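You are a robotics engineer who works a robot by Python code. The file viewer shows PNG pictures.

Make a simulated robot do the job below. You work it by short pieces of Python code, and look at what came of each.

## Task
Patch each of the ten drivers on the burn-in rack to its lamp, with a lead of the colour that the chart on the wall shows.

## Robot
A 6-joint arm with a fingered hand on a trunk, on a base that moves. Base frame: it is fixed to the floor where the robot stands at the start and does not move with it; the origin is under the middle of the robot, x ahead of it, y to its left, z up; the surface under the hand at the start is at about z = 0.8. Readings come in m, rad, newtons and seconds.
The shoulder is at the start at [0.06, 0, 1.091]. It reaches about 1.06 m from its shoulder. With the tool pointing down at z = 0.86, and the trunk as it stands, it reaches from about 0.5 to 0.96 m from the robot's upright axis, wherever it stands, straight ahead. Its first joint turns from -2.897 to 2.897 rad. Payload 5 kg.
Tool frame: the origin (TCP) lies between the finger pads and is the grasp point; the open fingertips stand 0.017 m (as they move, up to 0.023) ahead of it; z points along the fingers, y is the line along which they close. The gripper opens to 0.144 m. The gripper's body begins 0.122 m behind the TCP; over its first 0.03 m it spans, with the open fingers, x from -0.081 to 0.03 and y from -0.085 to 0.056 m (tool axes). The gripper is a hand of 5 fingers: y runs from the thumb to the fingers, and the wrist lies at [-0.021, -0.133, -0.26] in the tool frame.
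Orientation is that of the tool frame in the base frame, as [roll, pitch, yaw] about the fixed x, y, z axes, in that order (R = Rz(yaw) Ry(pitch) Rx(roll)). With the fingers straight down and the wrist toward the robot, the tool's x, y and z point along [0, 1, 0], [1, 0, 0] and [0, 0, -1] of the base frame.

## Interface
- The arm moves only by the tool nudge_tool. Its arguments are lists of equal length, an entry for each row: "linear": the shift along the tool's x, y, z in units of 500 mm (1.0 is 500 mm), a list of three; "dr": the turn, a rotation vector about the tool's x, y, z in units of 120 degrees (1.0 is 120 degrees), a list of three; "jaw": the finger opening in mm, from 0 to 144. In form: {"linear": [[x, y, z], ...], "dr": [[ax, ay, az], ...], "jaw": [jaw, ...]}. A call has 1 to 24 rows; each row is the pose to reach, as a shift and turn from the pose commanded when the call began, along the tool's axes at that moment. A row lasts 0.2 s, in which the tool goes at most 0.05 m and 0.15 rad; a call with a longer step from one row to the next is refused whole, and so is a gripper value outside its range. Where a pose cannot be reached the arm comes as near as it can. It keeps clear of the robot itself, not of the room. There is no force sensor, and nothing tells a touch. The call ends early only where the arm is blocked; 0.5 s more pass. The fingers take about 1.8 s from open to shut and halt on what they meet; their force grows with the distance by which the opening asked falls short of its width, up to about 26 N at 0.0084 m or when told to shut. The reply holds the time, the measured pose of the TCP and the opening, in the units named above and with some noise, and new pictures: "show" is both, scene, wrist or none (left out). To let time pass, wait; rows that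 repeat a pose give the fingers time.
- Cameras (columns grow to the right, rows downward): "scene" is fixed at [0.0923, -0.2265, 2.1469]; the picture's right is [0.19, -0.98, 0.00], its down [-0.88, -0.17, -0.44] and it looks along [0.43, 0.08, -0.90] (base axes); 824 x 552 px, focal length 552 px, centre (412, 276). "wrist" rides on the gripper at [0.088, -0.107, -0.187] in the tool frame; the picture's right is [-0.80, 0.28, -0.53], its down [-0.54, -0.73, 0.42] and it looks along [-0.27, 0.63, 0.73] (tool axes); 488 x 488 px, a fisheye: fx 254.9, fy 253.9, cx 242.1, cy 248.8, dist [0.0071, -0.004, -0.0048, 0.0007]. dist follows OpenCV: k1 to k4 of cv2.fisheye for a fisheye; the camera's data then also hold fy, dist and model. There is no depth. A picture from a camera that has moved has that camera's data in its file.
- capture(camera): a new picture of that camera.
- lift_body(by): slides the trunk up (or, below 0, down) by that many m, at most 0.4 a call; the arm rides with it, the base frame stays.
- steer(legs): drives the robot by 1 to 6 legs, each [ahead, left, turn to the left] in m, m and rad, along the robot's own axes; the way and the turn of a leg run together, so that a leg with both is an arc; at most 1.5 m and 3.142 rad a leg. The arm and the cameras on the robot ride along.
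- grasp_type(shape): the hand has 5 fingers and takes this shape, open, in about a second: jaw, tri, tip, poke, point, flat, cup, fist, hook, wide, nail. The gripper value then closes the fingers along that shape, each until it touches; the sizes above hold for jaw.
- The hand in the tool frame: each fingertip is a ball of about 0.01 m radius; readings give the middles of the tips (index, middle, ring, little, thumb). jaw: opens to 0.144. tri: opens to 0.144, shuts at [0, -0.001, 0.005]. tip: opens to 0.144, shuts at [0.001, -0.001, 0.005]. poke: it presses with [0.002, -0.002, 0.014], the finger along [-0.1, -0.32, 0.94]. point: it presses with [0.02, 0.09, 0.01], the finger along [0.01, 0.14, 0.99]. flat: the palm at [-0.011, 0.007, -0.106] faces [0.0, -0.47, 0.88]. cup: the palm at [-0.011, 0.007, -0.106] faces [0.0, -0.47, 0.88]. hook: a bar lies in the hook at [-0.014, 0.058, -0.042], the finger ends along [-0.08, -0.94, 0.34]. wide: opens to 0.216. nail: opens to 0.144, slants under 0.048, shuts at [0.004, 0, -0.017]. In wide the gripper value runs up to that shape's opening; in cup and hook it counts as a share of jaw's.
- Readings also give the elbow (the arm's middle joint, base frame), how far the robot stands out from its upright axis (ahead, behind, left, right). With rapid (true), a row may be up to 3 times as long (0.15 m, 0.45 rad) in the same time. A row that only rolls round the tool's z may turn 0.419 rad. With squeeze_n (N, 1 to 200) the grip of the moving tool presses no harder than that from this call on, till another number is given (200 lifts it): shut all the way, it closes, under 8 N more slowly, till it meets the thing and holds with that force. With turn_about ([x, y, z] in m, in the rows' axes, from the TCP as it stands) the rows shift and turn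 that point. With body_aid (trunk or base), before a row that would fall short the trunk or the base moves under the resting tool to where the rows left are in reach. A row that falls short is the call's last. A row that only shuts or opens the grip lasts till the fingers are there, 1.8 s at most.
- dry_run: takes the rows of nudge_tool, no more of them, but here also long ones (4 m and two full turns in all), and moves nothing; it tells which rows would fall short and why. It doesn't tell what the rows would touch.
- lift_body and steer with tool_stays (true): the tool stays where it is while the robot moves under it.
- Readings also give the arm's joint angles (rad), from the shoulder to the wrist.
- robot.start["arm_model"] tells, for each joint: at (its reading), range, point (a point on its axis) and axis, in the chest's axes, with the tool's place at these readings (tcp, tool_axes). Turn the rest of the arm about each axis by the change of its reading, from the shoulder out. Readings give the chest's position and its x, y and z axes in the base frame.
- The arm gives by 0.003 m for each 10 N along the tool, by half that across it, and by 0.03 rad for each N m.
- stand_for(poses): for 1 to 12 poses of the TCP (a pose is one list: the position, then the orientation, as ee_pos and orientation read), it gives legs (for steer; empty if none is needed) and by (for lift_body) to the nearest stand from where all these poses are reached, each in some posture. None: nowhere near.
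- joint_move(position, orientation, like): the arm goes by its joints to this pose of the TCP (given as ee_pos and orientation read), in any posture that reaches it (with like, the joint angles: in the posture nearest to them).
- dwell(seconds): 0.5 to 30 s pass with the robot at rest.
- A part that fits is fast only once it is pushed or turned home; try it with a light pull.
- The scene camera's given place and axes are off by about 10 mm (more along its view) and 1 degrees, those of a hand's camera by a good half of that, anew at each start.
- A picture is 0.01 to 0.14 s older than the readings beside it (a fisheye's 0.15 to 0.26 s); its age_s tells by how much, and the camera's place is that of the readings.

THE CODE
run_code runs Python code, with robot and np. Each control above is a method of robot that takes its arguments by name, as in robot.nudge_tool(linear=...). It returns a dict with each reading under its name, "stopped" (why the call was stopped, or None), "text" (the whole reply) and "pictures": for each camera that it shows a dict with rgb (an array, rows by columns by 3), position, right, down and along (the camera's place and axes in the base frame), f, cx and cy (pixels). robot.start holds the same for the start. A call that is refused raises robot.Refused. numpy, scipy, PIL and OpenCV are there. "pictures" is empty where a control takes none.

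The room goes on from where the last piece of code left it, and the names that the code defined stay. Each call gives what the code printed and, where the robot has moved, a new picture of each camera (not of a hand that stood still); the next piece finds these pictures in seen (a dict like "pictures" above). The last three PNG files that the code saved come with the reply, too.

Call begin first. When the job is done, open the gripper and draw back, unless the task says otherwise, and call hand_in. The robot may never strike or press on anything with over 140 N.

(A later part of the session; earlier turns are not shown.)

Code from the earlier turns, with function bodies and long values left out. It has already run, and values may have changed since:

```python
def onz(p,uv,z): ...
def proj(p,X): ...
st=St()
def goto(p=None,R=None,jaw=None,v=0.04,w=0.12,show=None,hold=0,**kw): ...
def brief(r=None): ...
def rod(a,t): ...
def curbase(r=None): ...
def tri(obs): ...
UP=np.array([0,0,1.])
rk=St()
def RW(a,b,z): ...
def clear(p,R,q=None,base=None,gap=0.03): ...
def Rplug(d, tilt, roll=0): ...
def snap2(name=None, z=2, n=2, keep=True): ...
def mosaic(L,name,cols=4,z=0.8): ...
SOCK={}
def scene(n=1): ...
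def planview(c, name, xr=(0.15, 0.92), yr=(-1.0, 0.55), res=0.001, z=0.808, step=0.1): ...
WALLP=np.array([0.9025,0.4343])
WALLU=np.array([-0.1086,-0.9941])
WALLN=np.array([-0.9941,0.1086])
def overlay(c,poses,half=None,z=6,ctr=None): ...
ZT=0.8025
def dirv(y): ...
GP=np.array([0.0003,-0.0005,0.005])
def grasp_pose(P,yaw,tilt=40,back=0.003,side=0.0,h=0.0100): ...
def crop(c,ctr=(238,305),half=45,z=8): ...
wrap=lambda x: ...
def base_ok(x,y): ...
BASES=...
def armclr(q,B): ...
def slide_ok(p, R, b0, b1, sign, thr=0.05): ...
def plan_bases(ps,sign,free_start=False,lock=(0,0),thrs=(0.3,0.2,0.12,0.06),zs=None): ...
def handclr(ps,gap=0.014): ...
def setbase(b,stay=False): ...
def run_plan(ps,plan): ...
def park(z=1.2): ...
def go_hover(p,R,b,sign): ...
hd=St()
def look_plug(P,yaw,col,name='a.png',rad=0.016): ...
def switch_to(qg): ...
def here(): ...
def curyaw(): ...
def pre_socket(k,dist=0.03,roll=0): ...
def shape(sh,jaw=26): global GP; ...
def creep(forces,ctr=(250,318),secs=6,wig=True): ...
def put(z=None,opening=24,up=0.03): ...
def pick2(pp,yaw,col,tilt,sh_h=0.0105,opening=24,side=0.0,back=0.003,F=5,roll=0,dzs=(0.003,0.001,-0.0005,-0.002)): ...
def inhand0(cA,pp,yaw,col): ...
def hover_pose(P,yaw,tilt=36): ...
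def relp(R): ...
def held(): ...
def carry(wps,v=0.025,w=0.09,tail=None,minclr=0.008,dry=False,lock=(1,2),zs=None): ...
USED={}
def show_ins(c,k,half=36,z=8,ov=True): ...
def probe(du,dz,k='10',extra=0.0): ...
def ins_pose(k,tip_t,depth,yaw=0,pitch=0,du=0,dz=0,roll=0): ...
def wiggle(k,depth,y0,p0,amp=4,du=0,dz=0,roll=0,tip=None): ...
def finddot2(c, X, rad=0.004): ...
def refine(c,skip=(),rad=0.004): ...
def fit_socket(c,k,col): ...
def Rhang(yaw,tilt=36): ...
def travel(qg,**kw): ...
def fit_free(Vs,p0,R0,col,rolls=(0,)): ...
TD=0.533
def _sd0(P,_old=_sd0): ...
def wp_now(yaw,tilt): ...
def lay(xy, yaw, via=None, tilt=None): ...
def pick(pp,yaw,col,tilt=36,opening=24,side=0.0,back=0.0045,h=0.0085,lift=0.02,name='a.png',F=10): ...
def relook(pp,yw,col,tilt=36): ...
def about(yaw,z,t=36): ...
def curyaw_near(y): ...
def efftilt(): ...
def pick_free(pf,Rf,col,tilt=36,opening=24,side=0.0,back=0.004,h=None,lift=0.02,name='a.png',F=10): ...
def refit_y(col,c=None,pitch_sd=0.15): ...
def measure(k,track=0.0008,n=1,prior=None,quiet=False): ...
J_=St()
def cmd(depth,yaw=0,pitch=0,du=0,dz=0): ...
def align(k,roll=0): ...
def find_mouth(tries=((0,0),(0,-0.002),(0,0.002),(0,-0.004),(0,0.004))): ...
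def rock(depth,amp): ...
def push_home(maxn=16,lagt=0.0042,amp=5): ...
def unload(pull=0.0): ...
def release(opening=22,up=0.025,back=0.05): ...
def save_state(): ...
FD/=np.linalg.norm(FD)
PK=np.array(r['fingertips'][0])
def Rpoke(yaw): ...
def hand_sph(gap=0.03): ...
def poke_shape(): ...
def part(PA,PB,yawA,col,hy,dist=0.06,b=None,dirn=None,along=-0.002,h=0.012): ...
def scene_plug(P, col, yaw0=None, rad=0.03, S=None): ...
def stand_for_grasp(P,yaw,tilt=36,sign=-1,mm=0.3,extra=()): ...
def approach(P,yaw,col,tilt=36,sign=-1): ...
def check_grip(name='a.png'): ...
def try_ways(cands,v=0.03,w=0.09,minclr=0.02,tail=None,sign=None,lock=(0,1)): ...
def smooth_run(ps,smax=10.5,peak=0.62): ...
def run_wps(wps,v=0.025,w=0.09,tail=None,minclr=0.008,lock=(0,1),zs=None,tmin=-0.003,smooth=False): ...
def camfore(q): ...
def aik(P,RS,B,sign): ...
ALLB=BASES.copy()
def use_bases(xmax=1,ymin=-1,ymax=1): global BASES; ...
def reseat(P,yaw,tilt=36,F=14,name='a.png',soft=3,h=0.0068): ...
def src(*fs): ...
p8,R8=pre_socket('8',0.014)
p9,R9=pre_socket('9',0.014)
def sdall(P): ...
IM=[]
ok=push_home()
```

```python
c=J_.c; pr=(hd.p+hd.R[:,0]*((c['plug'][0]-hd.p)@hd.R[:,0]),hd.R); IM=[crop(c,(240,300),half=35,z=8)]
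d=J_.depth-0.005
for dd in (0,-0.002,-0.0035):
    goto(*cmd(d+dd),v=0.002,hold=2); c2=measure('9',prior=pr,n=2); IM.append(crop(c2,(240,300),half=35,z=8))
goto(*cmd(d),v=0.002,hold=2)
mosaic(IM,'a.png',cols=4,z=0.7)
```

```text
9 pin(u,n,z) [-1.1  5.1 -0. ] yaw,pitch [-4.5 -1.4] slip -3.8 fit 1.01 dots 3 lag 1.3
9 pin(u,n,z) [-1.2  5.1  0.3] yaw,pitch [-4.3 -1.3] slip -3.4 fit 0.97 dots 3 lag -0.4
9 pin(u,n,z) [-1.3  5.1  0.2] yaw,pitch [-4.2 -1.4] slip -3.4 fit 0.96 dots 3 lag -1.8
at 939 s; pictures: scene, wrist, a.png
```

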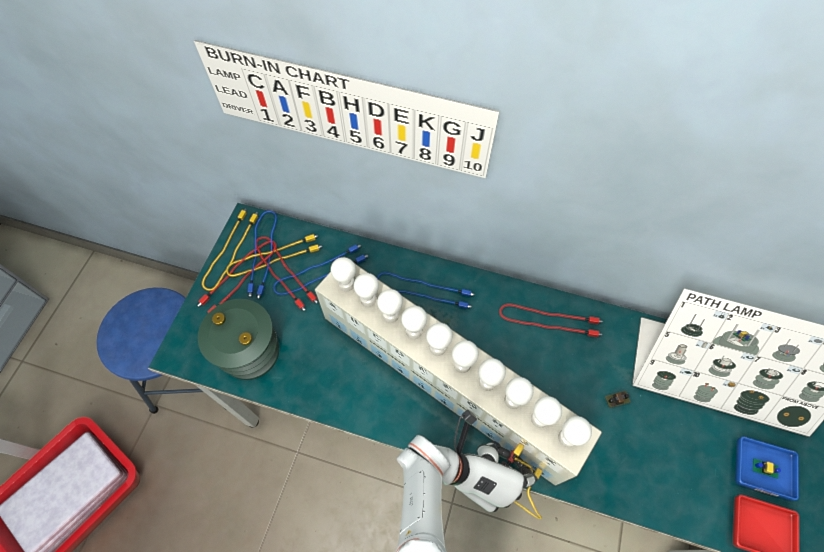

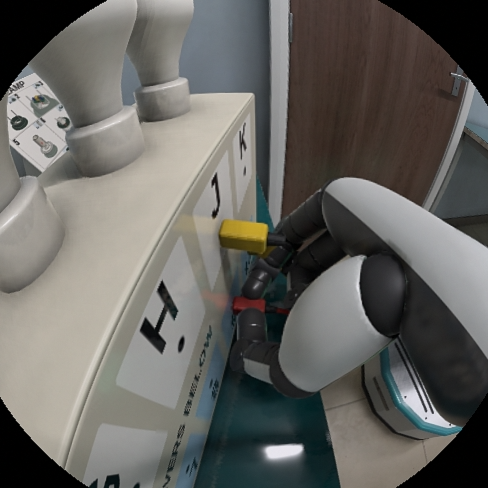

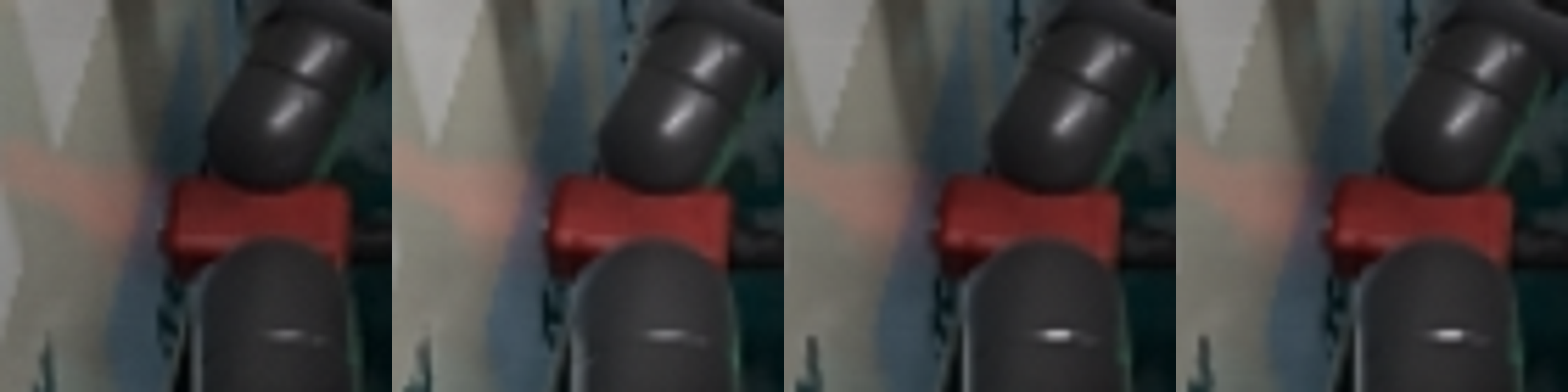

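```python
def release(opening=22,up=0.016,back=0.05,b1=0.012):
    goto(jaw=opening,hold=2); w=rod(rk.n,np.radians(J_.roll))@UP
    p1=st.p-rk.n*b1+w*up; print({k:v for k,v in clear(p1,st.R,gap=opening/1000).items() if v<0.03})
    goto(p1,v=0.004); goto(st.p-rk.n*back+UP*0.012,v=0.012); USED[J_.k]=hd.col
    c=refine(snap2()); ps_,g_=fit_socket(c,J_.k,hd.col); J_.ims.append(overlay(c,[ps_],half=30,z=6)); J_.after=c; return g_
release(); c=J_.after
x,y=proj(c,SOCK['9']-rk.n*0.013).astype(int); mosaic([J_.ims[-1],crop(c,(x,y),half=30,z=6)],'a.png',cols=2,z=1.6)
fit_socket(c,'J','y'); fit_socket(c,'10','y')
```

```text
{'rack': 0.019, 'plugs': 0.018}
9 gap to face 1.4 mm roll,pitch,yaw [-3.4 -2.   3.9] fit 1.25 dots ['G', '7', 'H', '8', 'K']
J gap to face 0.7 mm roll,pitch,yaw [-4.2  2.7 -2.3] fit 0.92 dots ['G', '7', 'H', '8', 'K']
10 gap to face 0.5 mm roll,pitch,yaw [-0.1 -0.1  4.2] fit 2.21 dots ['G', '7', 'H', '8', 'K']
at 944 s; pictures: scene, wrist, a.png
```

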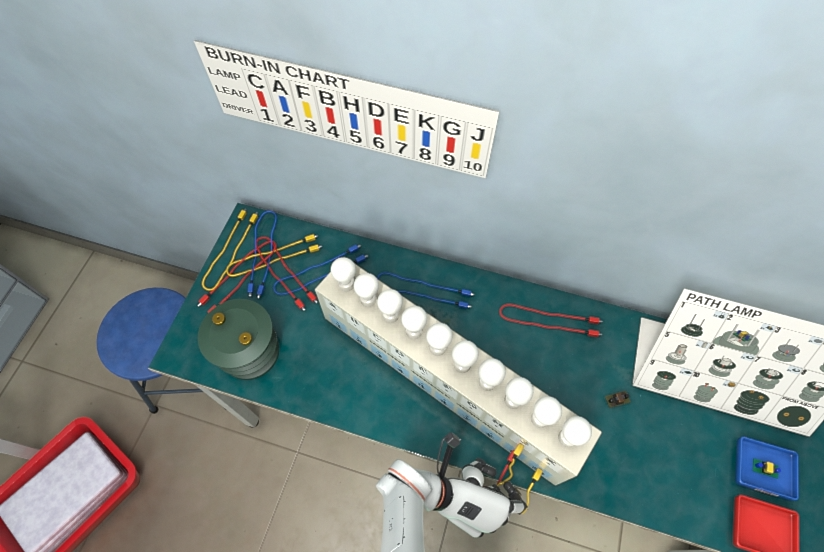

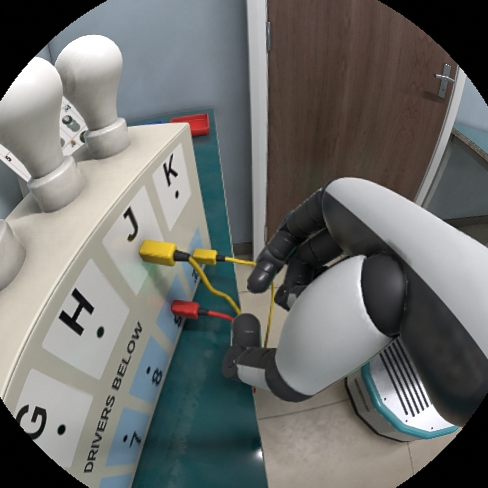

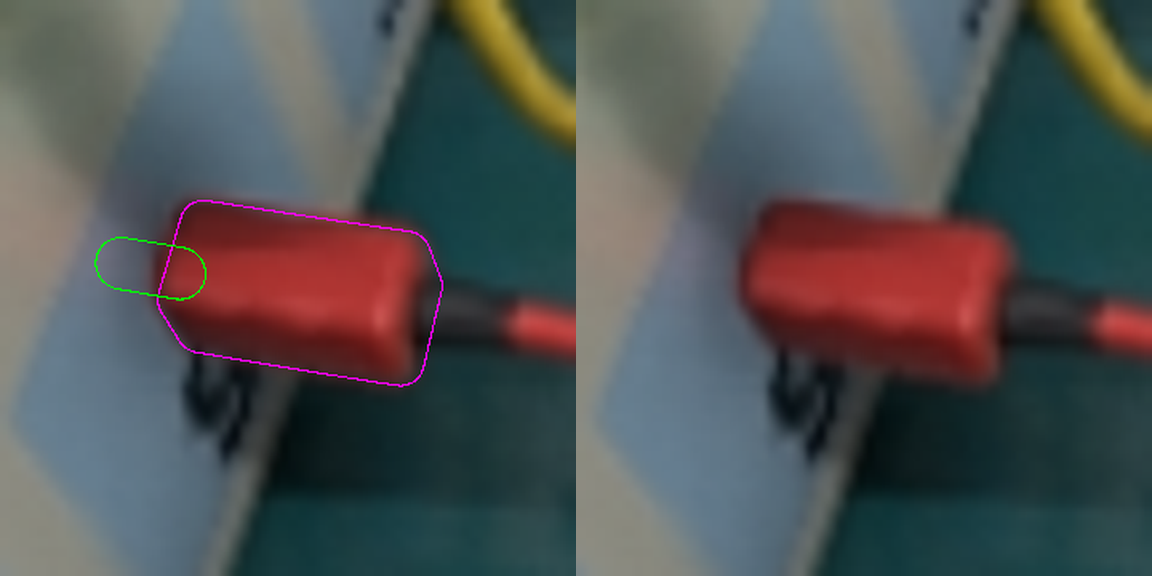

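```python
save_state()
goto(st.p-rk.n*0.05+UP*0.03-rk.u*0.02,v=0.015); goto(st.p-rk.n*0.03+UP*0.08,v=0.03)
S=scene(2); planview(S,'s.png',xr=(0.15,0.95),yr=(-0.8,0.55),res=0.001)
print('wall',WALLP,WALLN,WALLU,TD); print('rack corners',RW(0,0,0),RW(0,0.11,0),RW(-0.695,0,0),RW(-0.695,0.11,0))
print('BASES',len(BASES),[np.unique(BASES[:,i].round(2)) for i in range(4)])
L={'B3a':((0.698,-0.260),-92),'B3b':((0.734,-0.263),-92),'R3a':((0.680,-0.604),-90),'R3b':((0.716,-0.604),-90),'B2a':((0.783,0.038),-50),'B2b':((0.812,0.065),-50),
'R2a':((0.622,0.170),-130),'R2b':((0.648,0.141),-130),'B1a':((0.642,0.312),180),'B1b':((0.641,0.284),180),'Y2a':((0.792,0.176),-60),'Y2b':((0.822,0.194),-60),'R1a':((0.587,0.424),155),'R1b':((0.567,0.393),155),'Y1a':((0.858,0.372),-5),'Y1b':((0.861,0.409),-5)}
for k,(P,y) in L.items():
    p,R=grasp_pose(P,np.radians(y),36); q,m=aik(p,R,BASES,-1); ac=armclr(q,BASES); m2=np.where(ac>0.035,m,-1); i=m2.argmax()
    print(k,{a:b for a,b in clear(p,R).items() if b<0.05 and a!='table'},'best margin %.2f'%m2[i],BASES[i].round(2),'n',(m2>0.15).sum())
```

```text
wall [0.9025 0.4343] [-0.9941  0.1086] [-0.1086 -0.9941] 0.533
rack corners [ 0.2894 -0.5318  0.    ] [ 0.3882 -0.5801  0.    ] [0.5945 0.0927 0.    ] [0.6933 0.0444 0.    ]
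BASES 615 [array([-0.6 , -0.55, -0.5 , -0.45, -0.4 , -0.35, -0.3 , -0.25, -0.2 , -0.15, -0.1 , -0.05,  0.  ]), array([-0.55, -0.5 , -0.45, -0.4 , -0.35, -0.3 , -0.25, -0.2 , -0.15, -0.1 , -0.05,  0.  ,  0.05,  0.1 ,  0.15,  0.2 ,  0.25,  0.3 ,  0.35]), array([0.]), array([1.  , 1.09, 1.16])]
B3a {'rack': 0.038, 'wall': -0.052} best margin -1.00 [-0.6 -0.1  0.   1. ] n 0
B3b {'wall': -0.088} best margin -1.00 [-0.6 -0.1  0.   1. ] n 0
R3a {'wall': -0.065} best margin -1.00 [-0.6 -0.1  0.   1. ] n 0
R3b {'wall': -0.101} best margin -1.00 [-0.6 -0.1  0.   1. ] n 0
B2a {'rack': 0.007, 'lamps': 0.047, 'wall': 0.005} best margin 0.11 [0.   0.25 0.   1.16] n 0
B2b {'rack': 0.046, 'wall': -0.021} best margin -1.00 [-0.6 -0.1  0.   1. ] n 0
R2a {'plamp': 0.028, 'wall': -0.012} best margin -1.00 [-0.6 -0.1  0.   1. ] n 0
R2b {'wall': -0.041} best margin -1.00 [-0.6 -0.1  0.   1. ] n 0
B1a {'wall': 0.007} best margin -1.00 [-0.6 -0.1  0.   1. ] n 0
B1b {'wall': 0.005} best margin -1.00 [-0.6 -0.1  0.   1. ] n 0
Y2a {'wall': -0.005} best margin -1.00 [-0.6 -0.1  0.   1. ] n 0
Y2b {'wall': -0.033} best margin -1.00 [-0.6 -0.1  0.   1. ] n 0
R1a {'plamp': 0.015} best margin 0.62 [ 0.   -0.05  0.    1.16] n 12
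R1b {'plamp': -0.001} best margin 0.64 [ 0.   -0.1   0.    1.16] n 17
Y1a {'wall': 0.034} best margin 0.45 [-0.05  0.35  0.    1.16] n 15
Y1b {'wall': 0.035} best margin 0.39 [-0.05  0.35  0.    1.09] n 11
at 946 s; pictures: scene, wrist, s.png
```

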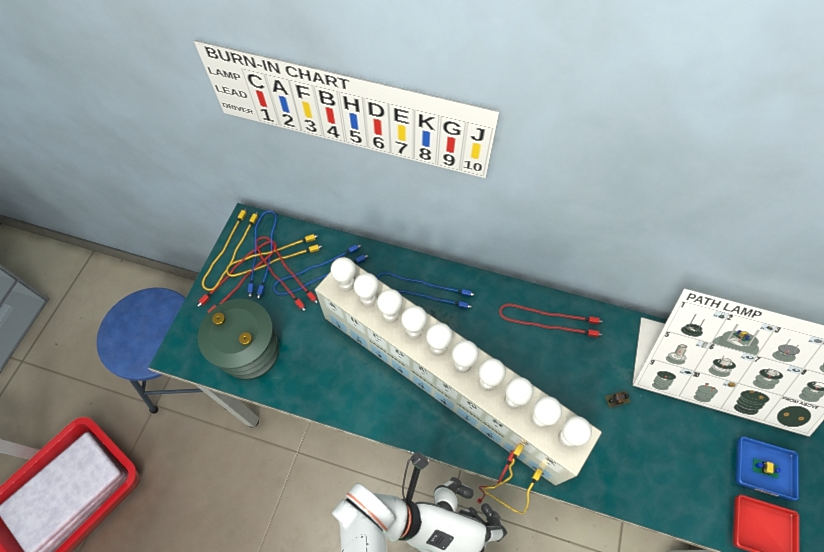

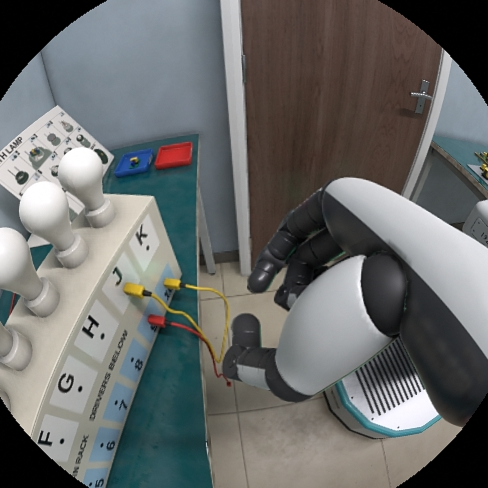

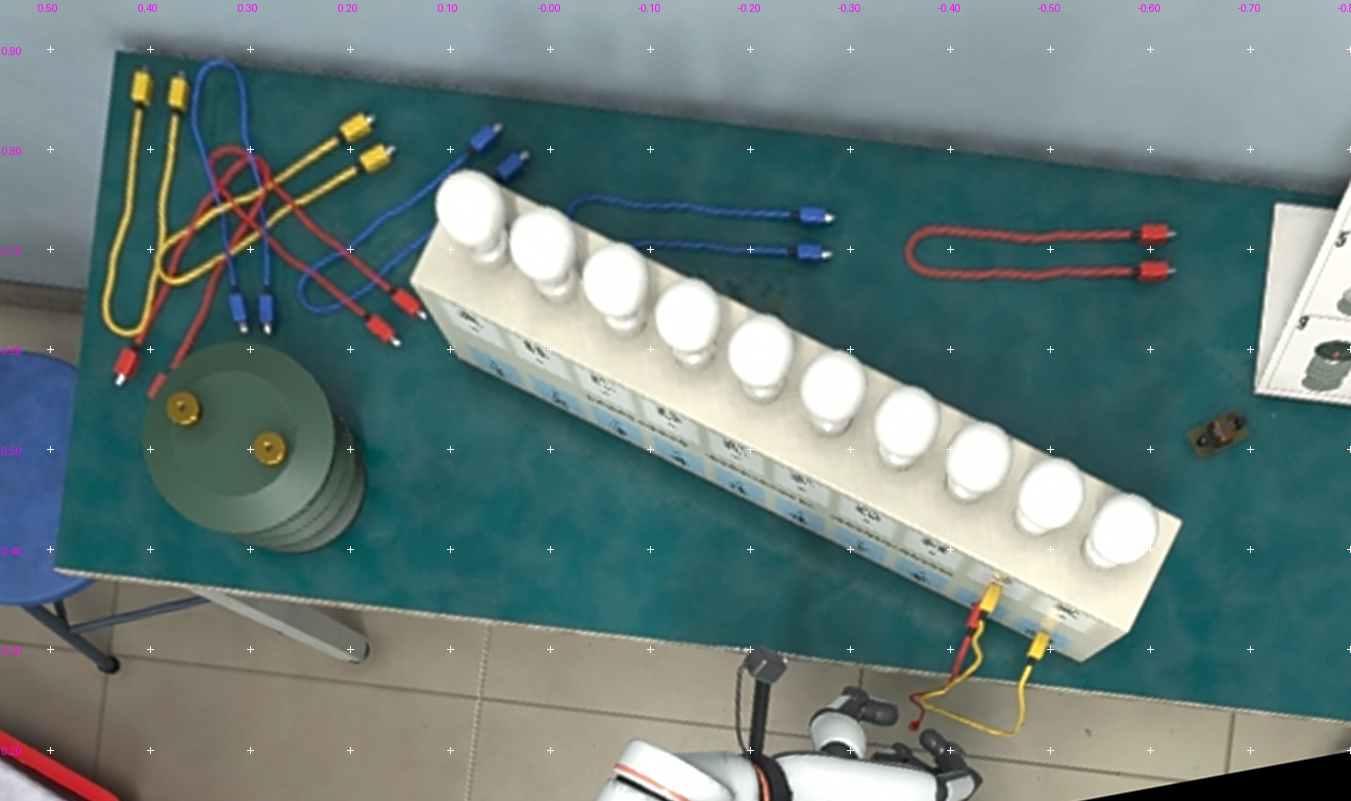

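```python
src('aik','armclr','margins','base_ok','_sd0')
print(GP,PK,FD)
def grip_options(P,y,tilts=(-30,-20,-10,0,10,20,36),top=3):
    out=[]
    for rev in (0,1):
        for t in tilts:
            for dy in (0,-15,15):
                p,R=grasp_pose(P,np.radians(y+180*rev+dy),t,back=0); cl=clear(p,R,gap=0.024); mc=min(v for k,v in cl.items() if k!='table')
                if mc<0.008: continue
                for sg in (-1,1):
                    q,m=aik(p,R,BASES,sg); ac=armclr(q,BASES); m2=np.where(ac>0.025,m,-1); i=m2.argmax()
                    if m2[i]>0.15: out.append((round(min(mc,0.04)+0.03*min(m2[i],0.5)-0.0005*abs(dy),3),rev,t,dy,sg,mc,cl['table'],m2[i].round(2),BASES[i].round(2).tolist(),int((m2>0.15).sum())))
    out.sort(reverse=True); return out
for k,(P,y) in L.items():
    o=grip_options(P,y); print(k)
    for sg in (-1,1):
        for x in [x for x in o if x[4]==sg][:2]: print('   ',x)
```

```text
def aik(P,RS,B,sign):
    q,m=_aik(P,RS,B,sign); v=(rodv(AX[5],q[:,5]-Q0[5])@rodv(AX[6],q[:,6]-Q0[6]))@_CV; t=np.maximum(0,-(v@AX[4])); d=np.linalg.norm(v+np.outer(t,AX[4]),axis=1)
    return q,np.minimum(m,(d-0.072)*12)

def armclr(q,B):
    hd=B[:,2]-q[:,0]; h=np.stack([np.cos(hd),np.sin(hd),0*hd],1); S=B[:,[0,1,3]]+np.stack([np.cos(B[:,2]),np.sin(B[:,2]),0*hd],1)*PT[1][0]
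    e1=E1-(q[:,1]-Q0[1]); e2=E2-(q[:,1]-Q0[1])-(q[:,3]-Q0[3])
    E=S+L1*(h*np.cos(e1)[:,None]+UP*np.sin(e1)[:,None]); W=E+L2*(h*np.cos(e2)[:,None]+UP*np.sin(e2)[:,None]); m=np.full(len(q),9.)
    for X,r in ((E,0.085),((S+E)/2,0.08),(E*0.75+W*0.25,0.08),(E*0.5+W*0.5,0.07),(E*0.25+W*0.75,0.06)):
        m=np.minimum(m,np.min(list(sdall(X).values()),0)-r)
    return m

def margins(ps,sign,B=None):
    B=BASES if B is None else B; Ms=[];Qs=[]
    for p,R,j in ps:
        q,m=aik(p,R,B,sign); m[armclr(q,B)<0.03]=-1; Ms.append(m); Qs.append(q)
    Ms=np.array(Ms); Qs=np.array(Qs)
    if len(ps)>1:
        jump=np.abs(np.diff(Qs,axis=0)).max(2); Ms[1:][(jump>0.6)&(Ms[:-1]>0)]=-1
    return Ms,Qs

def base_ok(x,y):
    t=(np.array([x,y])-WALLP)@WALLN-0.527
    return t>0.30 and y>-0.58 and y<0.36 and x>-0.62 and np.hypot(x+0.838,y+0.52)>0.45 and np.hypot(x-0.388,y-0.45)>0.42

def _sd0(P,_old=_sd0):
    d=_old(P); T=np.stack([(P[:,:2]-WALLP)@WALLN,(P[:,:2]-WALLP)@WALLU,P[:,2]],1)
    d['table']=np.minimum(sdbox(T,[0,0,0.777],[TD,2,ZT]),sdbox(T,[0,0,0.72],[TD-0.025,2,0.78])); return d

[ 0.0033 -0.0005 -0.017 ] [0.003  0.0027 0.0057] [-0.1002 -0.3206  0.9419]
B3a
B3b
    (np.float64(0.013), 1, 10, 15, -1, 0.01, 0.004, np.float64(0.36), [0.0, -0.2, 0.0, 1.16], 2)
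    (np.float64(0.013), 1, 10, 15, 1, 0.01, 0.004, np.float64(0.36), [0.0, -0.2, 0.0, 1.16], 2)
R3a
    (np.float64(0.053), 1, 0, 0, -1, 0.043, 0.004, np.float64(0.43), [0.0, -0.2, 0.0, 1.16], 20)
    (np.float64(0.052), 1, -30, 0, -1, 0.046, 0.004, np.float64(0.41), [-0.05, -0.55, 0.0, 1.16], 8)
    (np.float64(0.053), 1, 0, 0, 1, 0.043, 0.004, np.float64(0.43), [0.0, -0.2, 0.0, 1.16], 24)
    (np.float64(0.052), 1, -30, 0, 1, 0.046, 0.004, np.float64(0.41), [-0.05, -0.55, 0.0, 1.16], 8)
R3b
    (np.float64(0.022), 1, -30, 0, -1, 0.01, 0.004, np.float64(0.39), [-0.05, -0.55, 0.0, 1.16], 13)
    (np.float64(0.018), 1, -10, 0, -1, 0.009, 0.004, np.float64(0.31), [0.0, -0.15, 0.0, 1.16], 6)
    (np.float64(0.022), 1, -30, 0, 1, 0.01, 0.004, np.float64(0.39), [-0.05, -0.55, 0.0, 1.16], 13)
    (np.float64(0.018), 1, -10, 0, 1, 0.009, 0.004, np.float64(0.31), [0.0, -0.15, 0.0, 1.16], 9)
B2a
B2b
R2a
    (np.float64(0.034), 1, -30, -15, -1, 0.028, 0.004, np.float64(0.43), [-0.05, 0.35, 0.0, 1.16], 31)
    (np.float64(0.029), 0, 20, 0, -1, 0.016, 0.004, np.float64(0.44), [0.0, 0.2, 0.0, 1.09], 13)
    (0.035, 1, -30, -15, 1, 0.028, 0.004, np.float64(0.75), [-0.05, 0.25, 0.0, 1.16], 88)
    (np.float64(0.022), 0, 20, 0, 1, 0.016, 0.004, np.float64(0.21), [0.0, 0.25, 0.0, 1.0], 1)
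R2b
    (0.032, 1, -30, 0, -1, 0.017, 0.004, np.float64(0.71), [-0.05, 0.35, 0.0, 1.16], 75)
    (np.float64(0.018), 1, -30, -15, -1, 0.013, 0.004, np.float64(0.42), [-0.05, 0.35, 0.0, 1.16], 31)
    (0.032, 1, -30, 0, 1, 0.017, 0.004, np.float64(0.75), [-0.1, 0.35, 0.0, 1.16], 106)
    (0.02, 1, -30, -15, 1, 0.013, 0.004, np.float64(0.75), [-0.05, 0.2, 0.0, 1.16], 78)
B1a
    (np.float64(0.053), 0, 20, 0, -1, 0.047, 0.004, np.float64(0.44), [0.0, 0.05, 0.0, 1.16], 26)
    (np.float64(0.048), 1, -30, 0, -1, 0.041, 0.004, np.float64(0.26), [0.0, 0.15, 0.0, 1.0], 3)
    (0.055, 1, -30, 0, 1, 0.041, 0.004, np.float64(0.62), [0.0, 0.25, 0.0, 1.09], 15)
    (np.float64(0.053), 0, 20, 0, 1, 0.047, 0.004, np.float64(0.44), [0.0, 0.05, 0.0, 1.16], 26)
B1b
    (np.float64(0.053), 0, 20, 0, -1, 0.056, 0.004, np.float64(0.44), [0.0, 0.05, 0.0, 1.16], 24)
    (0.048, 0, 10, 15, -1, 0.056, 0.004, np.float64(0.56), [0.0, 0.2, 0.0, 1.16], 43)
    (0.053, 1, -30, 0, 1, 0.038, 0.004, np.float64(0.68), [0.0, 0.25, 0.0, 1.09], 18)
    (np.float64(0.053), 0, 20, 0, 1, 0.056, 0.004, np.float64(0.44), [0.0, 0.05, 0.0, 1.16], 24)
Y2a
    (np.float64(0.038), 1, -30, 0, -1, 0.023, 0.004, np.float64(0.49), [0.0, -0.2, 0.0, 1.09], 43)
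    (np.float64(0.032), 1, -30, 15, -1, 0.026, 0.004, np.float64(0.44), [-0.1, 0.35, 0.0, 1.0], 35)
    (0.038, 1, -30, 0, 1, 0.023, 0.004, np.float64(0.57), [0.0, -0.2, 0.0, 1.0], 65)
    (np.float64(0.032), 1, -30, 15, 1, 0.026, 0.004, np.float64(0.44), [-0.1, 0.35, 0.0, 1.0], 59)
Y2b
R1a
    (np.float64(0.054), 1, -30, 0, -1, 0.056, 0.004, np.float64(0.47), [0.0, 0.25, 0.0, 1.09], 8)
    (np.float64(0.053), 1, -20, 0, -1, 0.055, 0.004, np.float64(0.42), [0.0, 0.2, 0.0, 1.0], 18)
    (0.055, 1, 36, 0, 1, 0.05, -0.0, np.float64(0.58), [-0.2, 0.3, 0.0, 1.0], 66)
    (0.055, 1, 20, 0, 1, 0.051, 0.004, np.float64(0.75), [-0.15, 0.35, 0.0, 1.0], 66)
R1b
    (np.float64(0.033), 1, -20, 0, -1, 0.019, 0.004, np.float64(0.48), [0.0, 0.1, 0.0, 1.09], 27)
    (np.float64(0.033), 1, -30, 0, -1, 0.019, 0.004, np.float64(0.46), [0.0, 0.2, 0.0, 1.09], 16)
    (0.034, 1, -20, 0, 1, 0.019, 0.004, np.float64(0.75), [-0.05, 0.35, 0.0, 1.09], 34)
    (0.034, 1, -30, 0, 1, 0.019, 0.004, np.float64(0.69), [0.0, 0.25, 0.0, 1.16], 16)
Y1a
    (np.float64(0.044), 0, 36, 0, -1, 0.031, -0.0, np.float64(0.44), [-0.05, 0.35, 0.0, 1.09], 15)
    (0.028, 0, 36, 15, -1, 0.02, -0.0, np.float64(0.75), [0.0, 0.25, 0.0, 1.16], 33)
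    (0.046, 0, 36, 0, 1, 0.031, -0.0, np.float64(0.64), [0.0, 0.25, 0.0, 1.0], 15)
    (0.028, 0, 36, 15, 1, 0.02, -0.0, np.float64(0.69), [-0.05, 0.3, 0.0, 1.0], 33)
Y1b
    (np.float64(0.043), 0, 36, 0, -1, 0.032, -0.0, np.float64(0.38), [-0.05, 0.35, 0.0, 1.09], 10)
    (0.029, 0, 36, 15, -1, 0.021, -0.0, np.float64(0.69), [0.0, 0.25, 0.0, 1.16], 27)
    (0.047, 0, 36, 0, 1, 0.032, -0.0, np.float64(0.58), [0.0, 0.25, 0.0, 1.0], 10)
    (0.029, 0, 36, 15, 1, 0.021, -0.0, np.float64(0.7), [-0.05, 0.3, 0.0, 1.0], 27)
at 946 s; pictures: none, as the robot has not moved
```

```python
def Rpoke2(yaw,t=0,r=0):
    # finger vertical, then the hand leant about its own side axis (t) and rolled (r)
    R=Rpoke(yaw); d=dirv(np.radians(yaw)); s=np.cross(-UP,d)
    return rod(d,np.radians(r))@rod(s,np.radians(t))@R
def poke_options(pts,z=0.012,yaws=range(-180,180,15),ts=(-30,-15,0,15,30),rs=(-20,0,20),sgs=(-1,),n=6):
    old=st.shape; st.shape='poke'; out=[]
    try:
        for y in yaws:
            for t in ts:
                for r in rs:
                    R=Rpoke2(y,t,r); ps=[np.array([P[0],P[1],ZT+z])-R@PK for P in pts]
                    cl=[clear(p,R) for p in ps]; mc=min(v for c in cl for k,v in c.items() if k!='table')
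                    if mc<0.012: continue
                    for sg in sgs:
                        m2=np.min([np.where(armclr(q,BASES)>0.025,m,-1) for q,m in (aik(p,R,BASES,sg) for p in ps+[ps[0]+UP*0.08])],0); i=m2.argmax()
                        if m2[i]>0.15: out.append((round(float(min(mc,0.04)+0.03*min(m2[i],0.5)-0.0002*(abs(t)+abs(r))),3),y,t,r,sg,mc,min(c['table'] for c in cl),round(float(m2[i]),2),BASES[i].round(2).tolist(),int((m2>0.15).sum())))
    finally: st.shape=old
    out.sort(reverse=True)
    for x in out[:n]: print('  ',x)
    return out
print(Rpoke2(0,20,0)@FD, Rplug(dirv(0),20)[:,2])
print('between'); o=poke_options([(0.716,-0.262),(0.66,-0.28)])
print('drag a'); o=poke_options([(0.698,-0.260),(0.63,-0.40)],z=0.022)
print('drag b'); o=poke_options([(0.734,-0.263),(0.66,-0.40)],z=0.022)
```

```text
[ 0.342   0.     -0.9397] [ 0.342   0.     -0.9397]
between
   (0.048, -180, -15, 20, -1, 0.042, 0.005, 0.67, [0.0, -0.2, 0.0, 1.16], 20)
   (0.047, -180, -30, 0, -1, 0.038, 0.004, 0.75, [-0.05, -0.45, 0.0, 1.16], 6)
   (0.045, -180, -15, 0, -1, 0.033, 0.004, 0.61, [-0.05, -0.5, 0.0, 1.16], 3)
   (0.038, -165, -30, 0, -1, 0.029, 0.004, 0.58, [-0.05, -0.5, 0.0, 1.16], 2)
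   (0.035, -165, -30, 20, -1, 0.03, 0.005, 0.75, [0.0, -0.2, 0.0, 1.16], 20)
   (0.03, 165, 0, 0, -1, 0.015, 0.004, 0.6, [-0.05, -0.5, 0.0, 1.16], 3)
drag a
   (0.052, 165, -15, 0, -1, 0.042, 0.014, 0.74, [-0.05, -0.55, 0.0, 1.16], 12)
   (0.052, -180, -15, 0, -1, 0.051, 0.014, 0.69, [-0.05, -0.55, 0.0, 1.16], 10)
   (0.051, 150, 0, 0, -1, 0.036, 0.014, 0.74, [-0.05, -0.55, 0.0, 1.16], 10)
   (0.049, -165, -30, 0, -1, 0.047, 0.014, 0.71, [-0.05, -0.5, 0.0, 1.16], 5)
   (0.049, -180, -30, 0, -1, 0.062, 0.014, 0.75, [-0.05, -0.4, 0.0, 1.16], 9)
   (0.048, 165, 0, 0, -1, 0.033, 0.014, 0.64, [-0.05, -0.55, 0.0, 1.16], 7)
drag b
   (0.049, -180, -30, 0, -1, 0.054, 0.014, 0.75, [-0.05, -0.55, 0.0, 1.16], 11)
   (0.048, 165, -30, 0, -1, 0.039, 0.014, 0.75, [-0.05, -0.35, 0.0, 1.16], 6)
   (0.045, -165, -30, 20, -1, 0.04, 0.015, 0.74, [0.0, -0.2, 0.0, 1.16], 20)
   (0.045, -180, -30, 20, -1, 0.057, 0.015, 0.75, [0.0, -0.2, 0.0, 1.16], 27)
   (0.041, 165, -15, 0, -1, 0.029, 0.014, 0.74, [-0.05, -0.55, 0.0, 1.16], 11)
   (0.037, 150, -15, 0, -1, 0.025, 0.014, 0.75, [-0.05, -0.4, 0.0, 1.16], 10)
at 946 s; pictures: none, as the robot has not moved
```

```python
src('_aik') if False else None
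for y in (-0.263,-0.29,-0.32,-0.35,-0.38):
    row=[]
    for x in (0.68,0.695,0.71,0.725,0.74):
        best=(-1,)
        for t in (-20,-10,0,10,20,30):
            for hy in (80,88,96):
                p,R=grasp_pose((x,y),np.radians(hy),t,back=0); cl=clear(p,R,gap=0.024); mc=min(v for k,v in cl.items() if k!='table')
                if mc<best[0]: continue
                q,m=aik(p,R,BASES,-1); m2=np.where(armclr(q,BASES)>0.025,m,-1)
                if m2.max()>0.15: best=(mc,t,hy,round(float(m2.max()),2))
        row.append(best)
    print(y,row)
print({k:st.last[k] for k in st.last if k not in ('pictures','text')})
```

```text
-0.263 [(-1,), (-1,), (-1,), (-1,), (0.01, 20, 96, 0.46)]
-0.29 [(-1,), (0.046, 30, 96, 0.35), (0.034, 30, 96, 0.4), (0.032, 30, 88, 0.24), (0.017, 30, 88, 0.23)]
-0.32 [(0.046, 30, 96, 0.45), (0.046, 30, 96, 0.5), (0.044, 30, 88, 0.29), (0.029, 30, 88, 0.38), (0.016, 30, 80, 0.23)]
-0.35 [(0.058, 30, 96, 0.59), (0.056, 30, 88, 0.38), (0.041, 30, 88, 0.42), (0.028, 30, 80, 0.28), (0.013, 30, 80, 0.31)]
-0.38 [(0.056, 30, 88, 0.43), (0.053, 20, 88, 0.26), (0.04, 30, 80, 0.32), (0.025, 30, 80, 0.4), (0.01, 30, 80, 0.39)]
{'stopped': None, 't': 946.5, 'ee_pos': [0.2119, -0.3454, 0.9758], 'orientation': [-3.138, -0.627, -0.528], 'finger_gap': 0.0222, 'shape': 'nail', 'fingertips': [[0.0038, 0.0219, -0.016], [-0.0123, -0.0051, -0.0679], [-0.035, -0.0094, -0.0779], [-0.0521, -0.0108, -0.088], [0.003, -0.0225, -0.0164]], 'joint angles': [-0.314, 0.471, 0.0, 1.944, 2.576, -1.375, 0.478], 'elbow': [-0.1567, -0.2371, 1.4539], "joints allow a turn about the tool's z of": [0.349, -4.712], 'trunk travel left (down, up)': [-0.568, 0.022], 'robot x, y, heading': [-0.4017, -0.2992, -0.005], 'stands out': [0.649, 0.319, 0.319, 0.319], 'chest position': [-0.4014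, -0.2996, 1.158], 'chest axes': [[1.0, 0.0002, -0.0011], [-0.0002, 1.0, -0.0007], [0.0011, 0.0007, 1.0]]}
at 946 s; pictures: none, as the robot has not moved
```

```python
FB=np.array([[x,y,0,z] for x in np.arange(-0.2,0.061,0.02) for y in np.arange(-0.57,0.3,0.03) for z in (1.09,1.16,1.175) if base_ok(x,y)]); print(len(FB),FB[:,0].max())
for P in ((0.698,-0.260),(0.72,-0.263),(0.734,-0.263)):
  for t in (20,30,36):
    for hy in (88,96):
        p,R=grasp_pose(P,np.radians(hy),t,back=0.0); cl=clear(p,R,gap=0.024); q,m=aik(p,R,FB,-1); ac=armclr(q,FB); s=np.minimum(m/0.3,ac/0.03); i=s.argmax()
        print(P,t,hy,{k:v for k,v in cl.items() if v<0.05},FB[i].round(2),'m %.2f ac %.3f'%(m[i],ac[i]),q[i].round(2))
```

```text
936 0.03999999999999987
(0.698, -0.26) 20 88 {'table': 0.004, 'rack': 0.016, 'lamps': 0.024} [-0.02 -0.39  0.    1.18] m 0.19 ac 0.000 [-0.06  0.86  0.    1.79 -0.76 -0.34  1.19]
(0.698, -0.26) 20 96 {'table': 0.004, 'rack': 0.02, 'lamps': 0.039} [-0.02 -0.39  0.    1.18] m 0.26 ac 0.013 [-0.02  0.89  0.    1.73 -1.1  -0.41  1.43]
(0.698, -0.26) 30 88 {'table': 0.004, 'rack': 0.021, 'lamps': 0.039} [-0.04 -0.57  0.    1.18] m 0.19 ac 0.002 [-0.31  0.99  0.    1.6  -0.57 -0.34  1.31]
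(0.698, -0.26) 30 96 {'table': 0.004, 'rack': 0.036} [-0.04 -0.57  0.    1.18] m 0.25 ac 0.022 [-0.27  1.01  0.    1.54 -0.97 -0.4   1.61]
(0.698, -0.26) 36 88 {'table': -0.0, 'rack': 0.024, 'lamps': 0.047} [-0.04 -0.57  0.    1.18] m 0.32 ac 0.005 [-0.27  1.01  0.    1.6  -0.61 -0.47  1.45]
(0.698, -0.26) 36 96 {'table': -0.0, 'rack': 0.045, 'wall': 0.049} [-0.02 -0.39  0.    1.18] m 0.58 ac 0.025 [ 0.08  0.99  0.    1.66 -1.15 -0.73  1.72]
(0.72, -0.263) 20 88 {'table': 0.004, 'rack': 0.036, 'lamps': 0.045, 'wall': 0.041} [-0.02 -0.39  0.    1.18] m 0.16 ac 0.012 [-0.05  0.9   0.    1.71 -0.9  -0.31  1.32]
(0.72, -0.263) 20 96 {'table': 0.004, 'rack': 0.039, 'wall': 0.03} [-0.02 -0.36  0.    1.18] m 0.28 ac 0.025 [ 0.04  0.92  0.    1.65 -1.28 -0.43  1.58]
(0.72, -0.263) 30 88 {'table': 0.004, 'rack': 0.041, 'wall': 0.04} [-0.04 -0.54  0.    1.18] m 0.19 ac 0.016 [-0.24  1.01  0.    1.55 -0.77 -0.34  1.47]
(0.72, -0.263) 30 96 {'table': 0.004, 'wall': 0.027} [-0.02 -0.39  0.    1.18] m 0.45 ac 0.035 [ 0.05  0.98  0.    1.61 -1.23 -0.6   1.71]
(0.72, -0.263) 36 88 {'table': -0.0, 'rack': 0.045, 'wall': 0.04} [-0.04 -0.51  0.    1.18] m 0.36 ac 0.020 [-0.16  1.03  0.    1.57 -0.82 -0.51  1.59]
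(0.72, -0.263) 36 96 {'table': -0.0, 'wall': 0.026} [-0.02 -0.39  0.    1.18] m 0.57 ac 0.028 [ 0.09  1.02  0.    1.58 -1.22 -0.72  1.79]
(0.734, -0.263) 20 88 {'table': 0.004, 'rack': 0.047, 'wall': 0.027} [-0.02 -0.36  0.    1.18] m 0.18 ac 0.018 [ 0.01  0.92  0.    1.66 -1.07 -0.33  1.46]
(0.734, -0.263) 20 96 {'table': 0.004, 'wall': 0.016} [-0.02 -0.33  0.    1.18] m 0.31 ac 0.032 [ 0.09  0.95  0.    1.59 -1.41 -0.46  1.69]
(0.734, -0.263) 30 88 {'table': 0.004, 'wall': 0.026} [-0.02 -0.39  0.    1.18] m 0.36 ac 0.024 [ 0.02  0.97  0.    1.64 -1.03 -0.51  1.6 ]
(0.734, -0.263) 30 96 {'table': 0.004, 'wall': 0.014} [-0.02 -0.39  0.    1.18] m 0.45 ac 0.036 [ 0.05  1.01  0.    1.55 -1.29 -0.6   1.77]
(0.734, -0.263) 36 88 {'table': -0.0, 'wall': 0.026} [-0.02 -0.39  0.    1.18] m 0.48 ac 0.025 [ 0.06  1.01  0.    1.62 -1.03 -0.63  1.69]
(0.734, -0.263) 36 96 {'table': -0.0, 'wall': 0.012} [-0.02 -0.39  0.    1.18] m 0.57 ac 0.030 [ 0.08  1.05  0.    1.52 -1.26 -0.72  1.85]
at 946 s; pictures: none, as the robot has not moved
```

```python
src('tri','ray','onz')
c=snap2(); S=scene(2)
mosaic([crop(c,(229,375),half=40,z=8),crop(S,(485,500),half=40,z=8),crop(c,(385,395),half=80,z=4)],'a.png',cols=3,z=0.8)
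```

```text
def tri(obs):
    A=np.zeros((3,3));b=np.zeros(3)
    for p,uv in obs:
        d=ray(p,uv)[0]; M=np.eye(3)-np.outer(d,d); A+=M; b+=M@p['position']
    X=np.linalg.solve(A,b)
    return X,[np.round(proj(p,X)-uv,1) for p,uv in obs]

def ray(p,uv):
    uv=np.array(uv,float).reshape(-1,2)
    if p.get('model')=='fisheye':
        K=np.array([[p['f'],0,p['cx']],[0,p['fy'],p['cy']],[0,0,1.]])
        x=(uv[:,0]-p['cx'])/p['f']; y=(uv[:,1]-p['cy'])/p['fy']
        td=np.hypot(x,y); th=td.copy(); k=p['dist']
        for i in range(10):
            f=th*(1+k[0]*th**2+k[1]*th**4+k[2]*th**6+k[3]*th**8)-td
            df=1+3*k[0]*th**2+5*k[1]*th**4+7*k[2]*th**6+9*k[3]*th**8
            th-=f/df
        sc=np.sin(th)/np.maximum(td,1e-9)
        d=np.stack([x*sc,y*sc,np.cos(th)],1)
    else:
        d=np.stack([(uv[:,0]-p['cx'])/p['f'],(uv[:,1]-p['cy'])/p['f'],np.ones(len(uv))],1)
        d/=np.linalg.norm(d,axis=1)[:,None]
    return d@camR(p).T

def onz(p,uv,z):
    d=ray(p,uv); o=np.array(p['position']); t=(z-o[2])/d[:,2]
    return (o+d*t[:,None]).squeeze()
at 947 s; pictures: scene, wrist, a.png
```

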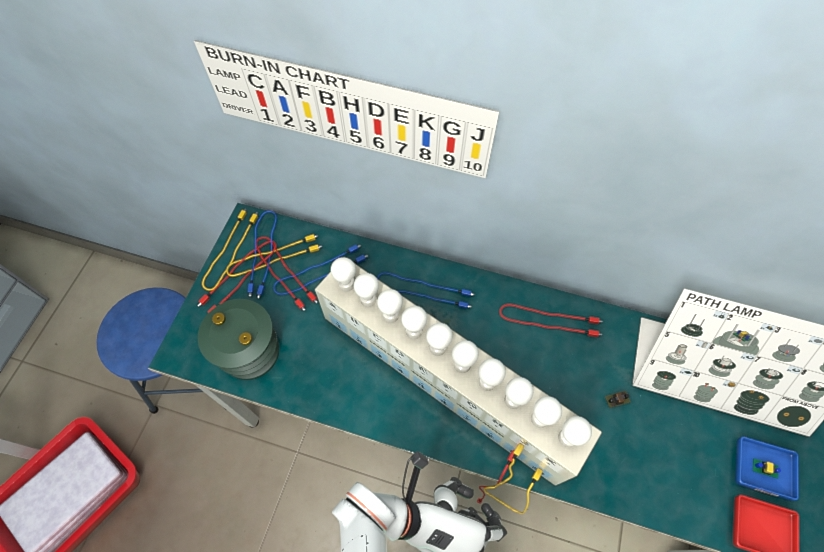

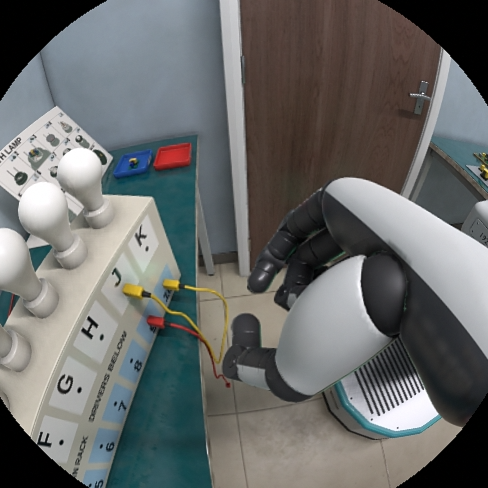

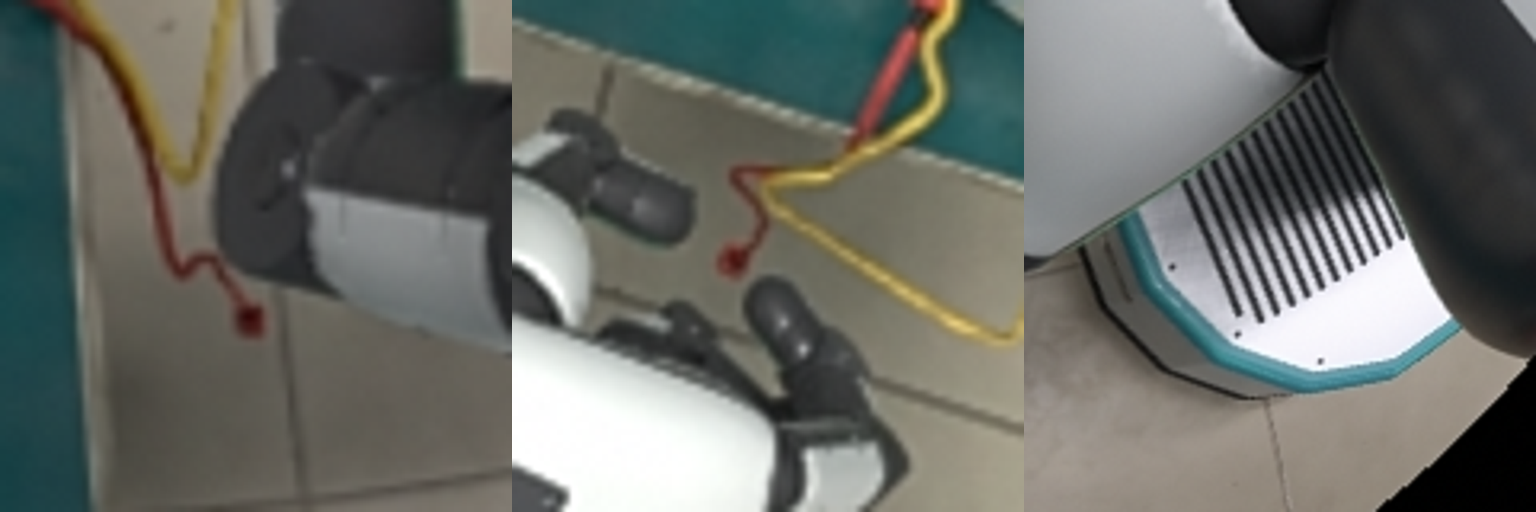

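```python
uvw=np.array([229-40+250/6.4,375-40+320/6.4])-0.5; uvs=np.array([485-40+(733-512)/6.4,500-40+260/6.4])-0.5
print(tri([(c,uvw),(S,uvs)]))
b=curbase()
for u,v in ((1145,280),(1215,355),(1295,388),(1395,372)):
    uv=np.array([385-80+(u-1024)/3.2,395-80+v/3.2])
    print([(z,round(float(np.linalg.norm(onz(c,uv,z)[:2]-b[:2])),3)) for z in (0.1,0.2,0.25,0.3,0.35,0.4)])
for u,v in ((1105,310),(1160,370),(1245,397)):
    uv=np.array([385-80+(u-1024)/3.2,395-80+v/3.2]); print('low',[(z,round(float(np.linalg.norm(onz(c,uv,z)[:2]-b[:2])),3)) for z in (0,0.05,0.1)])
```

```text
(array([ 0.2645, -0.4018,  0.4229]), [array([ 0.7, -0.1]), array([ 0.2, -0.6])])
[(0.1, 0.26), (0.2, 0.295), (0.25, 0.313), (0.3, 0.33), (0.35, 0.347), (0.4, 0.365)]
[(0.1, 0.279), (0.2, 0.301), (0.25, 0.314), (0.3, 0.328), (0.35, 0.343), (0.4, 0.358)]
[(0.1, 0.312), (0.2, 0.314), (0.25, 0.318), (0.3, 0.325), (0.35, 0.333), (0.4, 0.343)]
[(0.1, 0.357), (0.2, 0.328), (0.25, 0.318), (0.3, 0.311), (0.35, 0.309), (0.4, 0.31)]
low [(0, 0.298), (0.05, 0.312), (0.1, 0.326)]
low [(0, 0.309), (0.05, 0.319), (0.1, 0.33)]
low [(0, 0.319), (0.05, 0.321), (0.1, 0.324)]
at 947 s; pictures: none, as the robot has not moved
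```

```python
ALLB0=ALLB.copy()
extra=np.array([[x,y,0,1.175] for x in (-0.02,-0.04) for y in np.arange(-0.57,0.3,0.045) if base_ok(x,y)])
ALLB=np.vstack([ALLB0,extra]); use_bases(); print(len(BASES))
o=poke_options([(0.716,-0.262),(0.76,-0.265)],yaws=range(120,250,10),ts=(-40,-30,-20,-10,0),rs=(-15,0,15),n=8)
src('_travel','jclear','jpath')
```

```text
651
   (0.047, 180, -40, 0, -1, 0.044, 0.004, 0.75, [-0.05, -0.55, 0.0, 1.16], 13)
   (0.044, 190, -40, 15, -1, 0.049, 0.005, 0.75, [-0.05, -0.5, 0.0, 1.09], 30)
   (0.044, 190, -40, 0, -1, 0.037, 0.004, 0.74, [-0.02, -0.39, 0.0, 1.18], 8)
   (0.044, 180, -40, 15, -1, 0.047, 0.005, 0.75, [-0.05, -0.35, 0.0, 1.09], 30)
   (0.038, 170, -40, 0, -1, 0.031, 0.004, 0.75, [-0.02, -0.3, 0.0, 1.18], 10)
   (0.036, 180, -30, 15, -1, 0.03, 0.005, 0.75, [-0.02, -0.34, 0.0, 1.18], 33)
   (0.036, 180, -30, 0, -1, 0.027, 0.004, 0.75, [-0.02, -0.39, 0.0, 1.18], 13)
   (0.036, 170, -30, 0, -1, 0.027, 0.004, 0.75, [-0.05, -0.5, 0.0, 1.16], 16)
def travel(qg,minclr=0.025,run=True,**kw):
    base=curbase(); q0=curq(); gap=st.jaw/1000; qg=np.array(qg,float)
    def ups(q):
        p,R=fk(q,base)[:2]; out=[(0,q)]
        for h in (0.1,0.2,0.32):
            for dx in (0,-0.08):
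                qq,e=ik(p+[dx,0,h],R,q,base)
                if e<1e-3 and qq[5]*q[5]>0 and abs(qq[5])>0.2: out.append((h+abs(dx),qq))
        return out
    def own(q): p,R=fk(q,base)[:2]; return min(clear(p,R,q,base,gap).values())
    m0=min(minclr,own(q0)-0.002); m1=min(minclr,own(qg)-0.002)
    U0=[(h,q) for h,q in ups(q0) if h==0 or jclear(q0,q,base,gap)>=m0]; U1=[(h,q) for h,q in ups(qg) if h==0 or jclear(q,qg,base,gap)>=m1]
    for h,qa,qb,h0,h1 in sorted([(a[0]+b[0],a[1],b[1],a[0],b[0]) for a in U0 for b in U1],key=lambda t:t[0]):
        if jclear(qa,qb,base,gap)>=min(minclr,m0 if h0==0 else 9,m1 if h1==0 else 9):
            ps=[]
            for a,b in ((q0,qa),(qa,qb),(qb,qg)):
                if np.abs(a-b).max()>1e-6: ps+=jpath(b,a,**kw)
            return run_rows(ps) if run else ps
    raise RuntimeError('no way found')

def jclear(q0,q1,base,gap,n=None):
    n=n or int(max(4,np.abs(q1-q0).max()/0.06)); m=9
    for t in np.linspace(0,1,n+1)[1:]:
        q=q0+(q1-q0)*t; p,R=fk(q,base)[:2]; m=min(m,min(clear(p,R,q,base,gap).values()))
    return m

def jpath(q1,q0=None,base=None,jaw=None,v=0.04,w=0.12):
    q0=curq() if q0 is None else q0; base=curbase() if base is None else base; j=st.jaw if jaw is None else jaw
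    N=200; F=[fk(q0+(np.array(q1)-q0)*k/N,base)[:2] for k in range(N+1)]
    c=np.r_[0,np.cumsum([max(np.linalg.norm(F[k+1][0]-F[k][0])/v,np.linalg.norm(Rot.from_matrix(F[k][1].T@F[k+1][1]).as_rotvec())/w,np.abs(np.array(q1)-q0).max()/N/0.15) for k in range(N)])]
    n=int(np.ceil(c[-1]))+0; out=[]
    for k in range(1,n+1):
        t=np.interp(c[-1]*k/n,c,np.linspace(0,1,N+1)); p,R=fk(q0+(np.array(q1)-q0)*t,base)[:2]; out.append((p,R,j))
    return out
at 947 s; pictures: none, as the robot has not moved
```

```python
park(1.22); poke_shape()
Rp=Rpoke2(180,-30,6); mid=np.array([0.716,-0.262,ZT]); fd=Rp@FD; print(fd)
ph=mid+UP*0.012-fd*0.05-Rp@PK
b=np.array([-0.02,-0.39,0,1.175]); q,m=aik(ph,Rp,b,-1); print(q,m,armclr(q,b[None]),clear(ph,Rp))
go_hover(ph,Rp,b,-1); brief()
c=snap2('w.png')
```

```text
[ 0.5    -0.0905 -0.8613]
[[ 0.0988  0.8891  0.      1.5506 -1.5992 -1.1561  0.6477]] [0.7452] [0.085] {'table': 0.047, 'rack': 0.051, 'lamps': 0.075, 'plamp': 0.413, 'wall': 0.098, 'sheet': 0.233, 'plugs': 0.192}
t 964.6 pos [ 0.6918 -0.2615  0.8616] ori [2.937, 0.415, -3.073] gap 0.0 q [0.099, 0.881, 0.0, 1.564, -1.599, -1.159, 0.642] chest [-0.0176, -0.3898, 1.1747]
at 966 s; pictures: scene, wrist, w.png
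```

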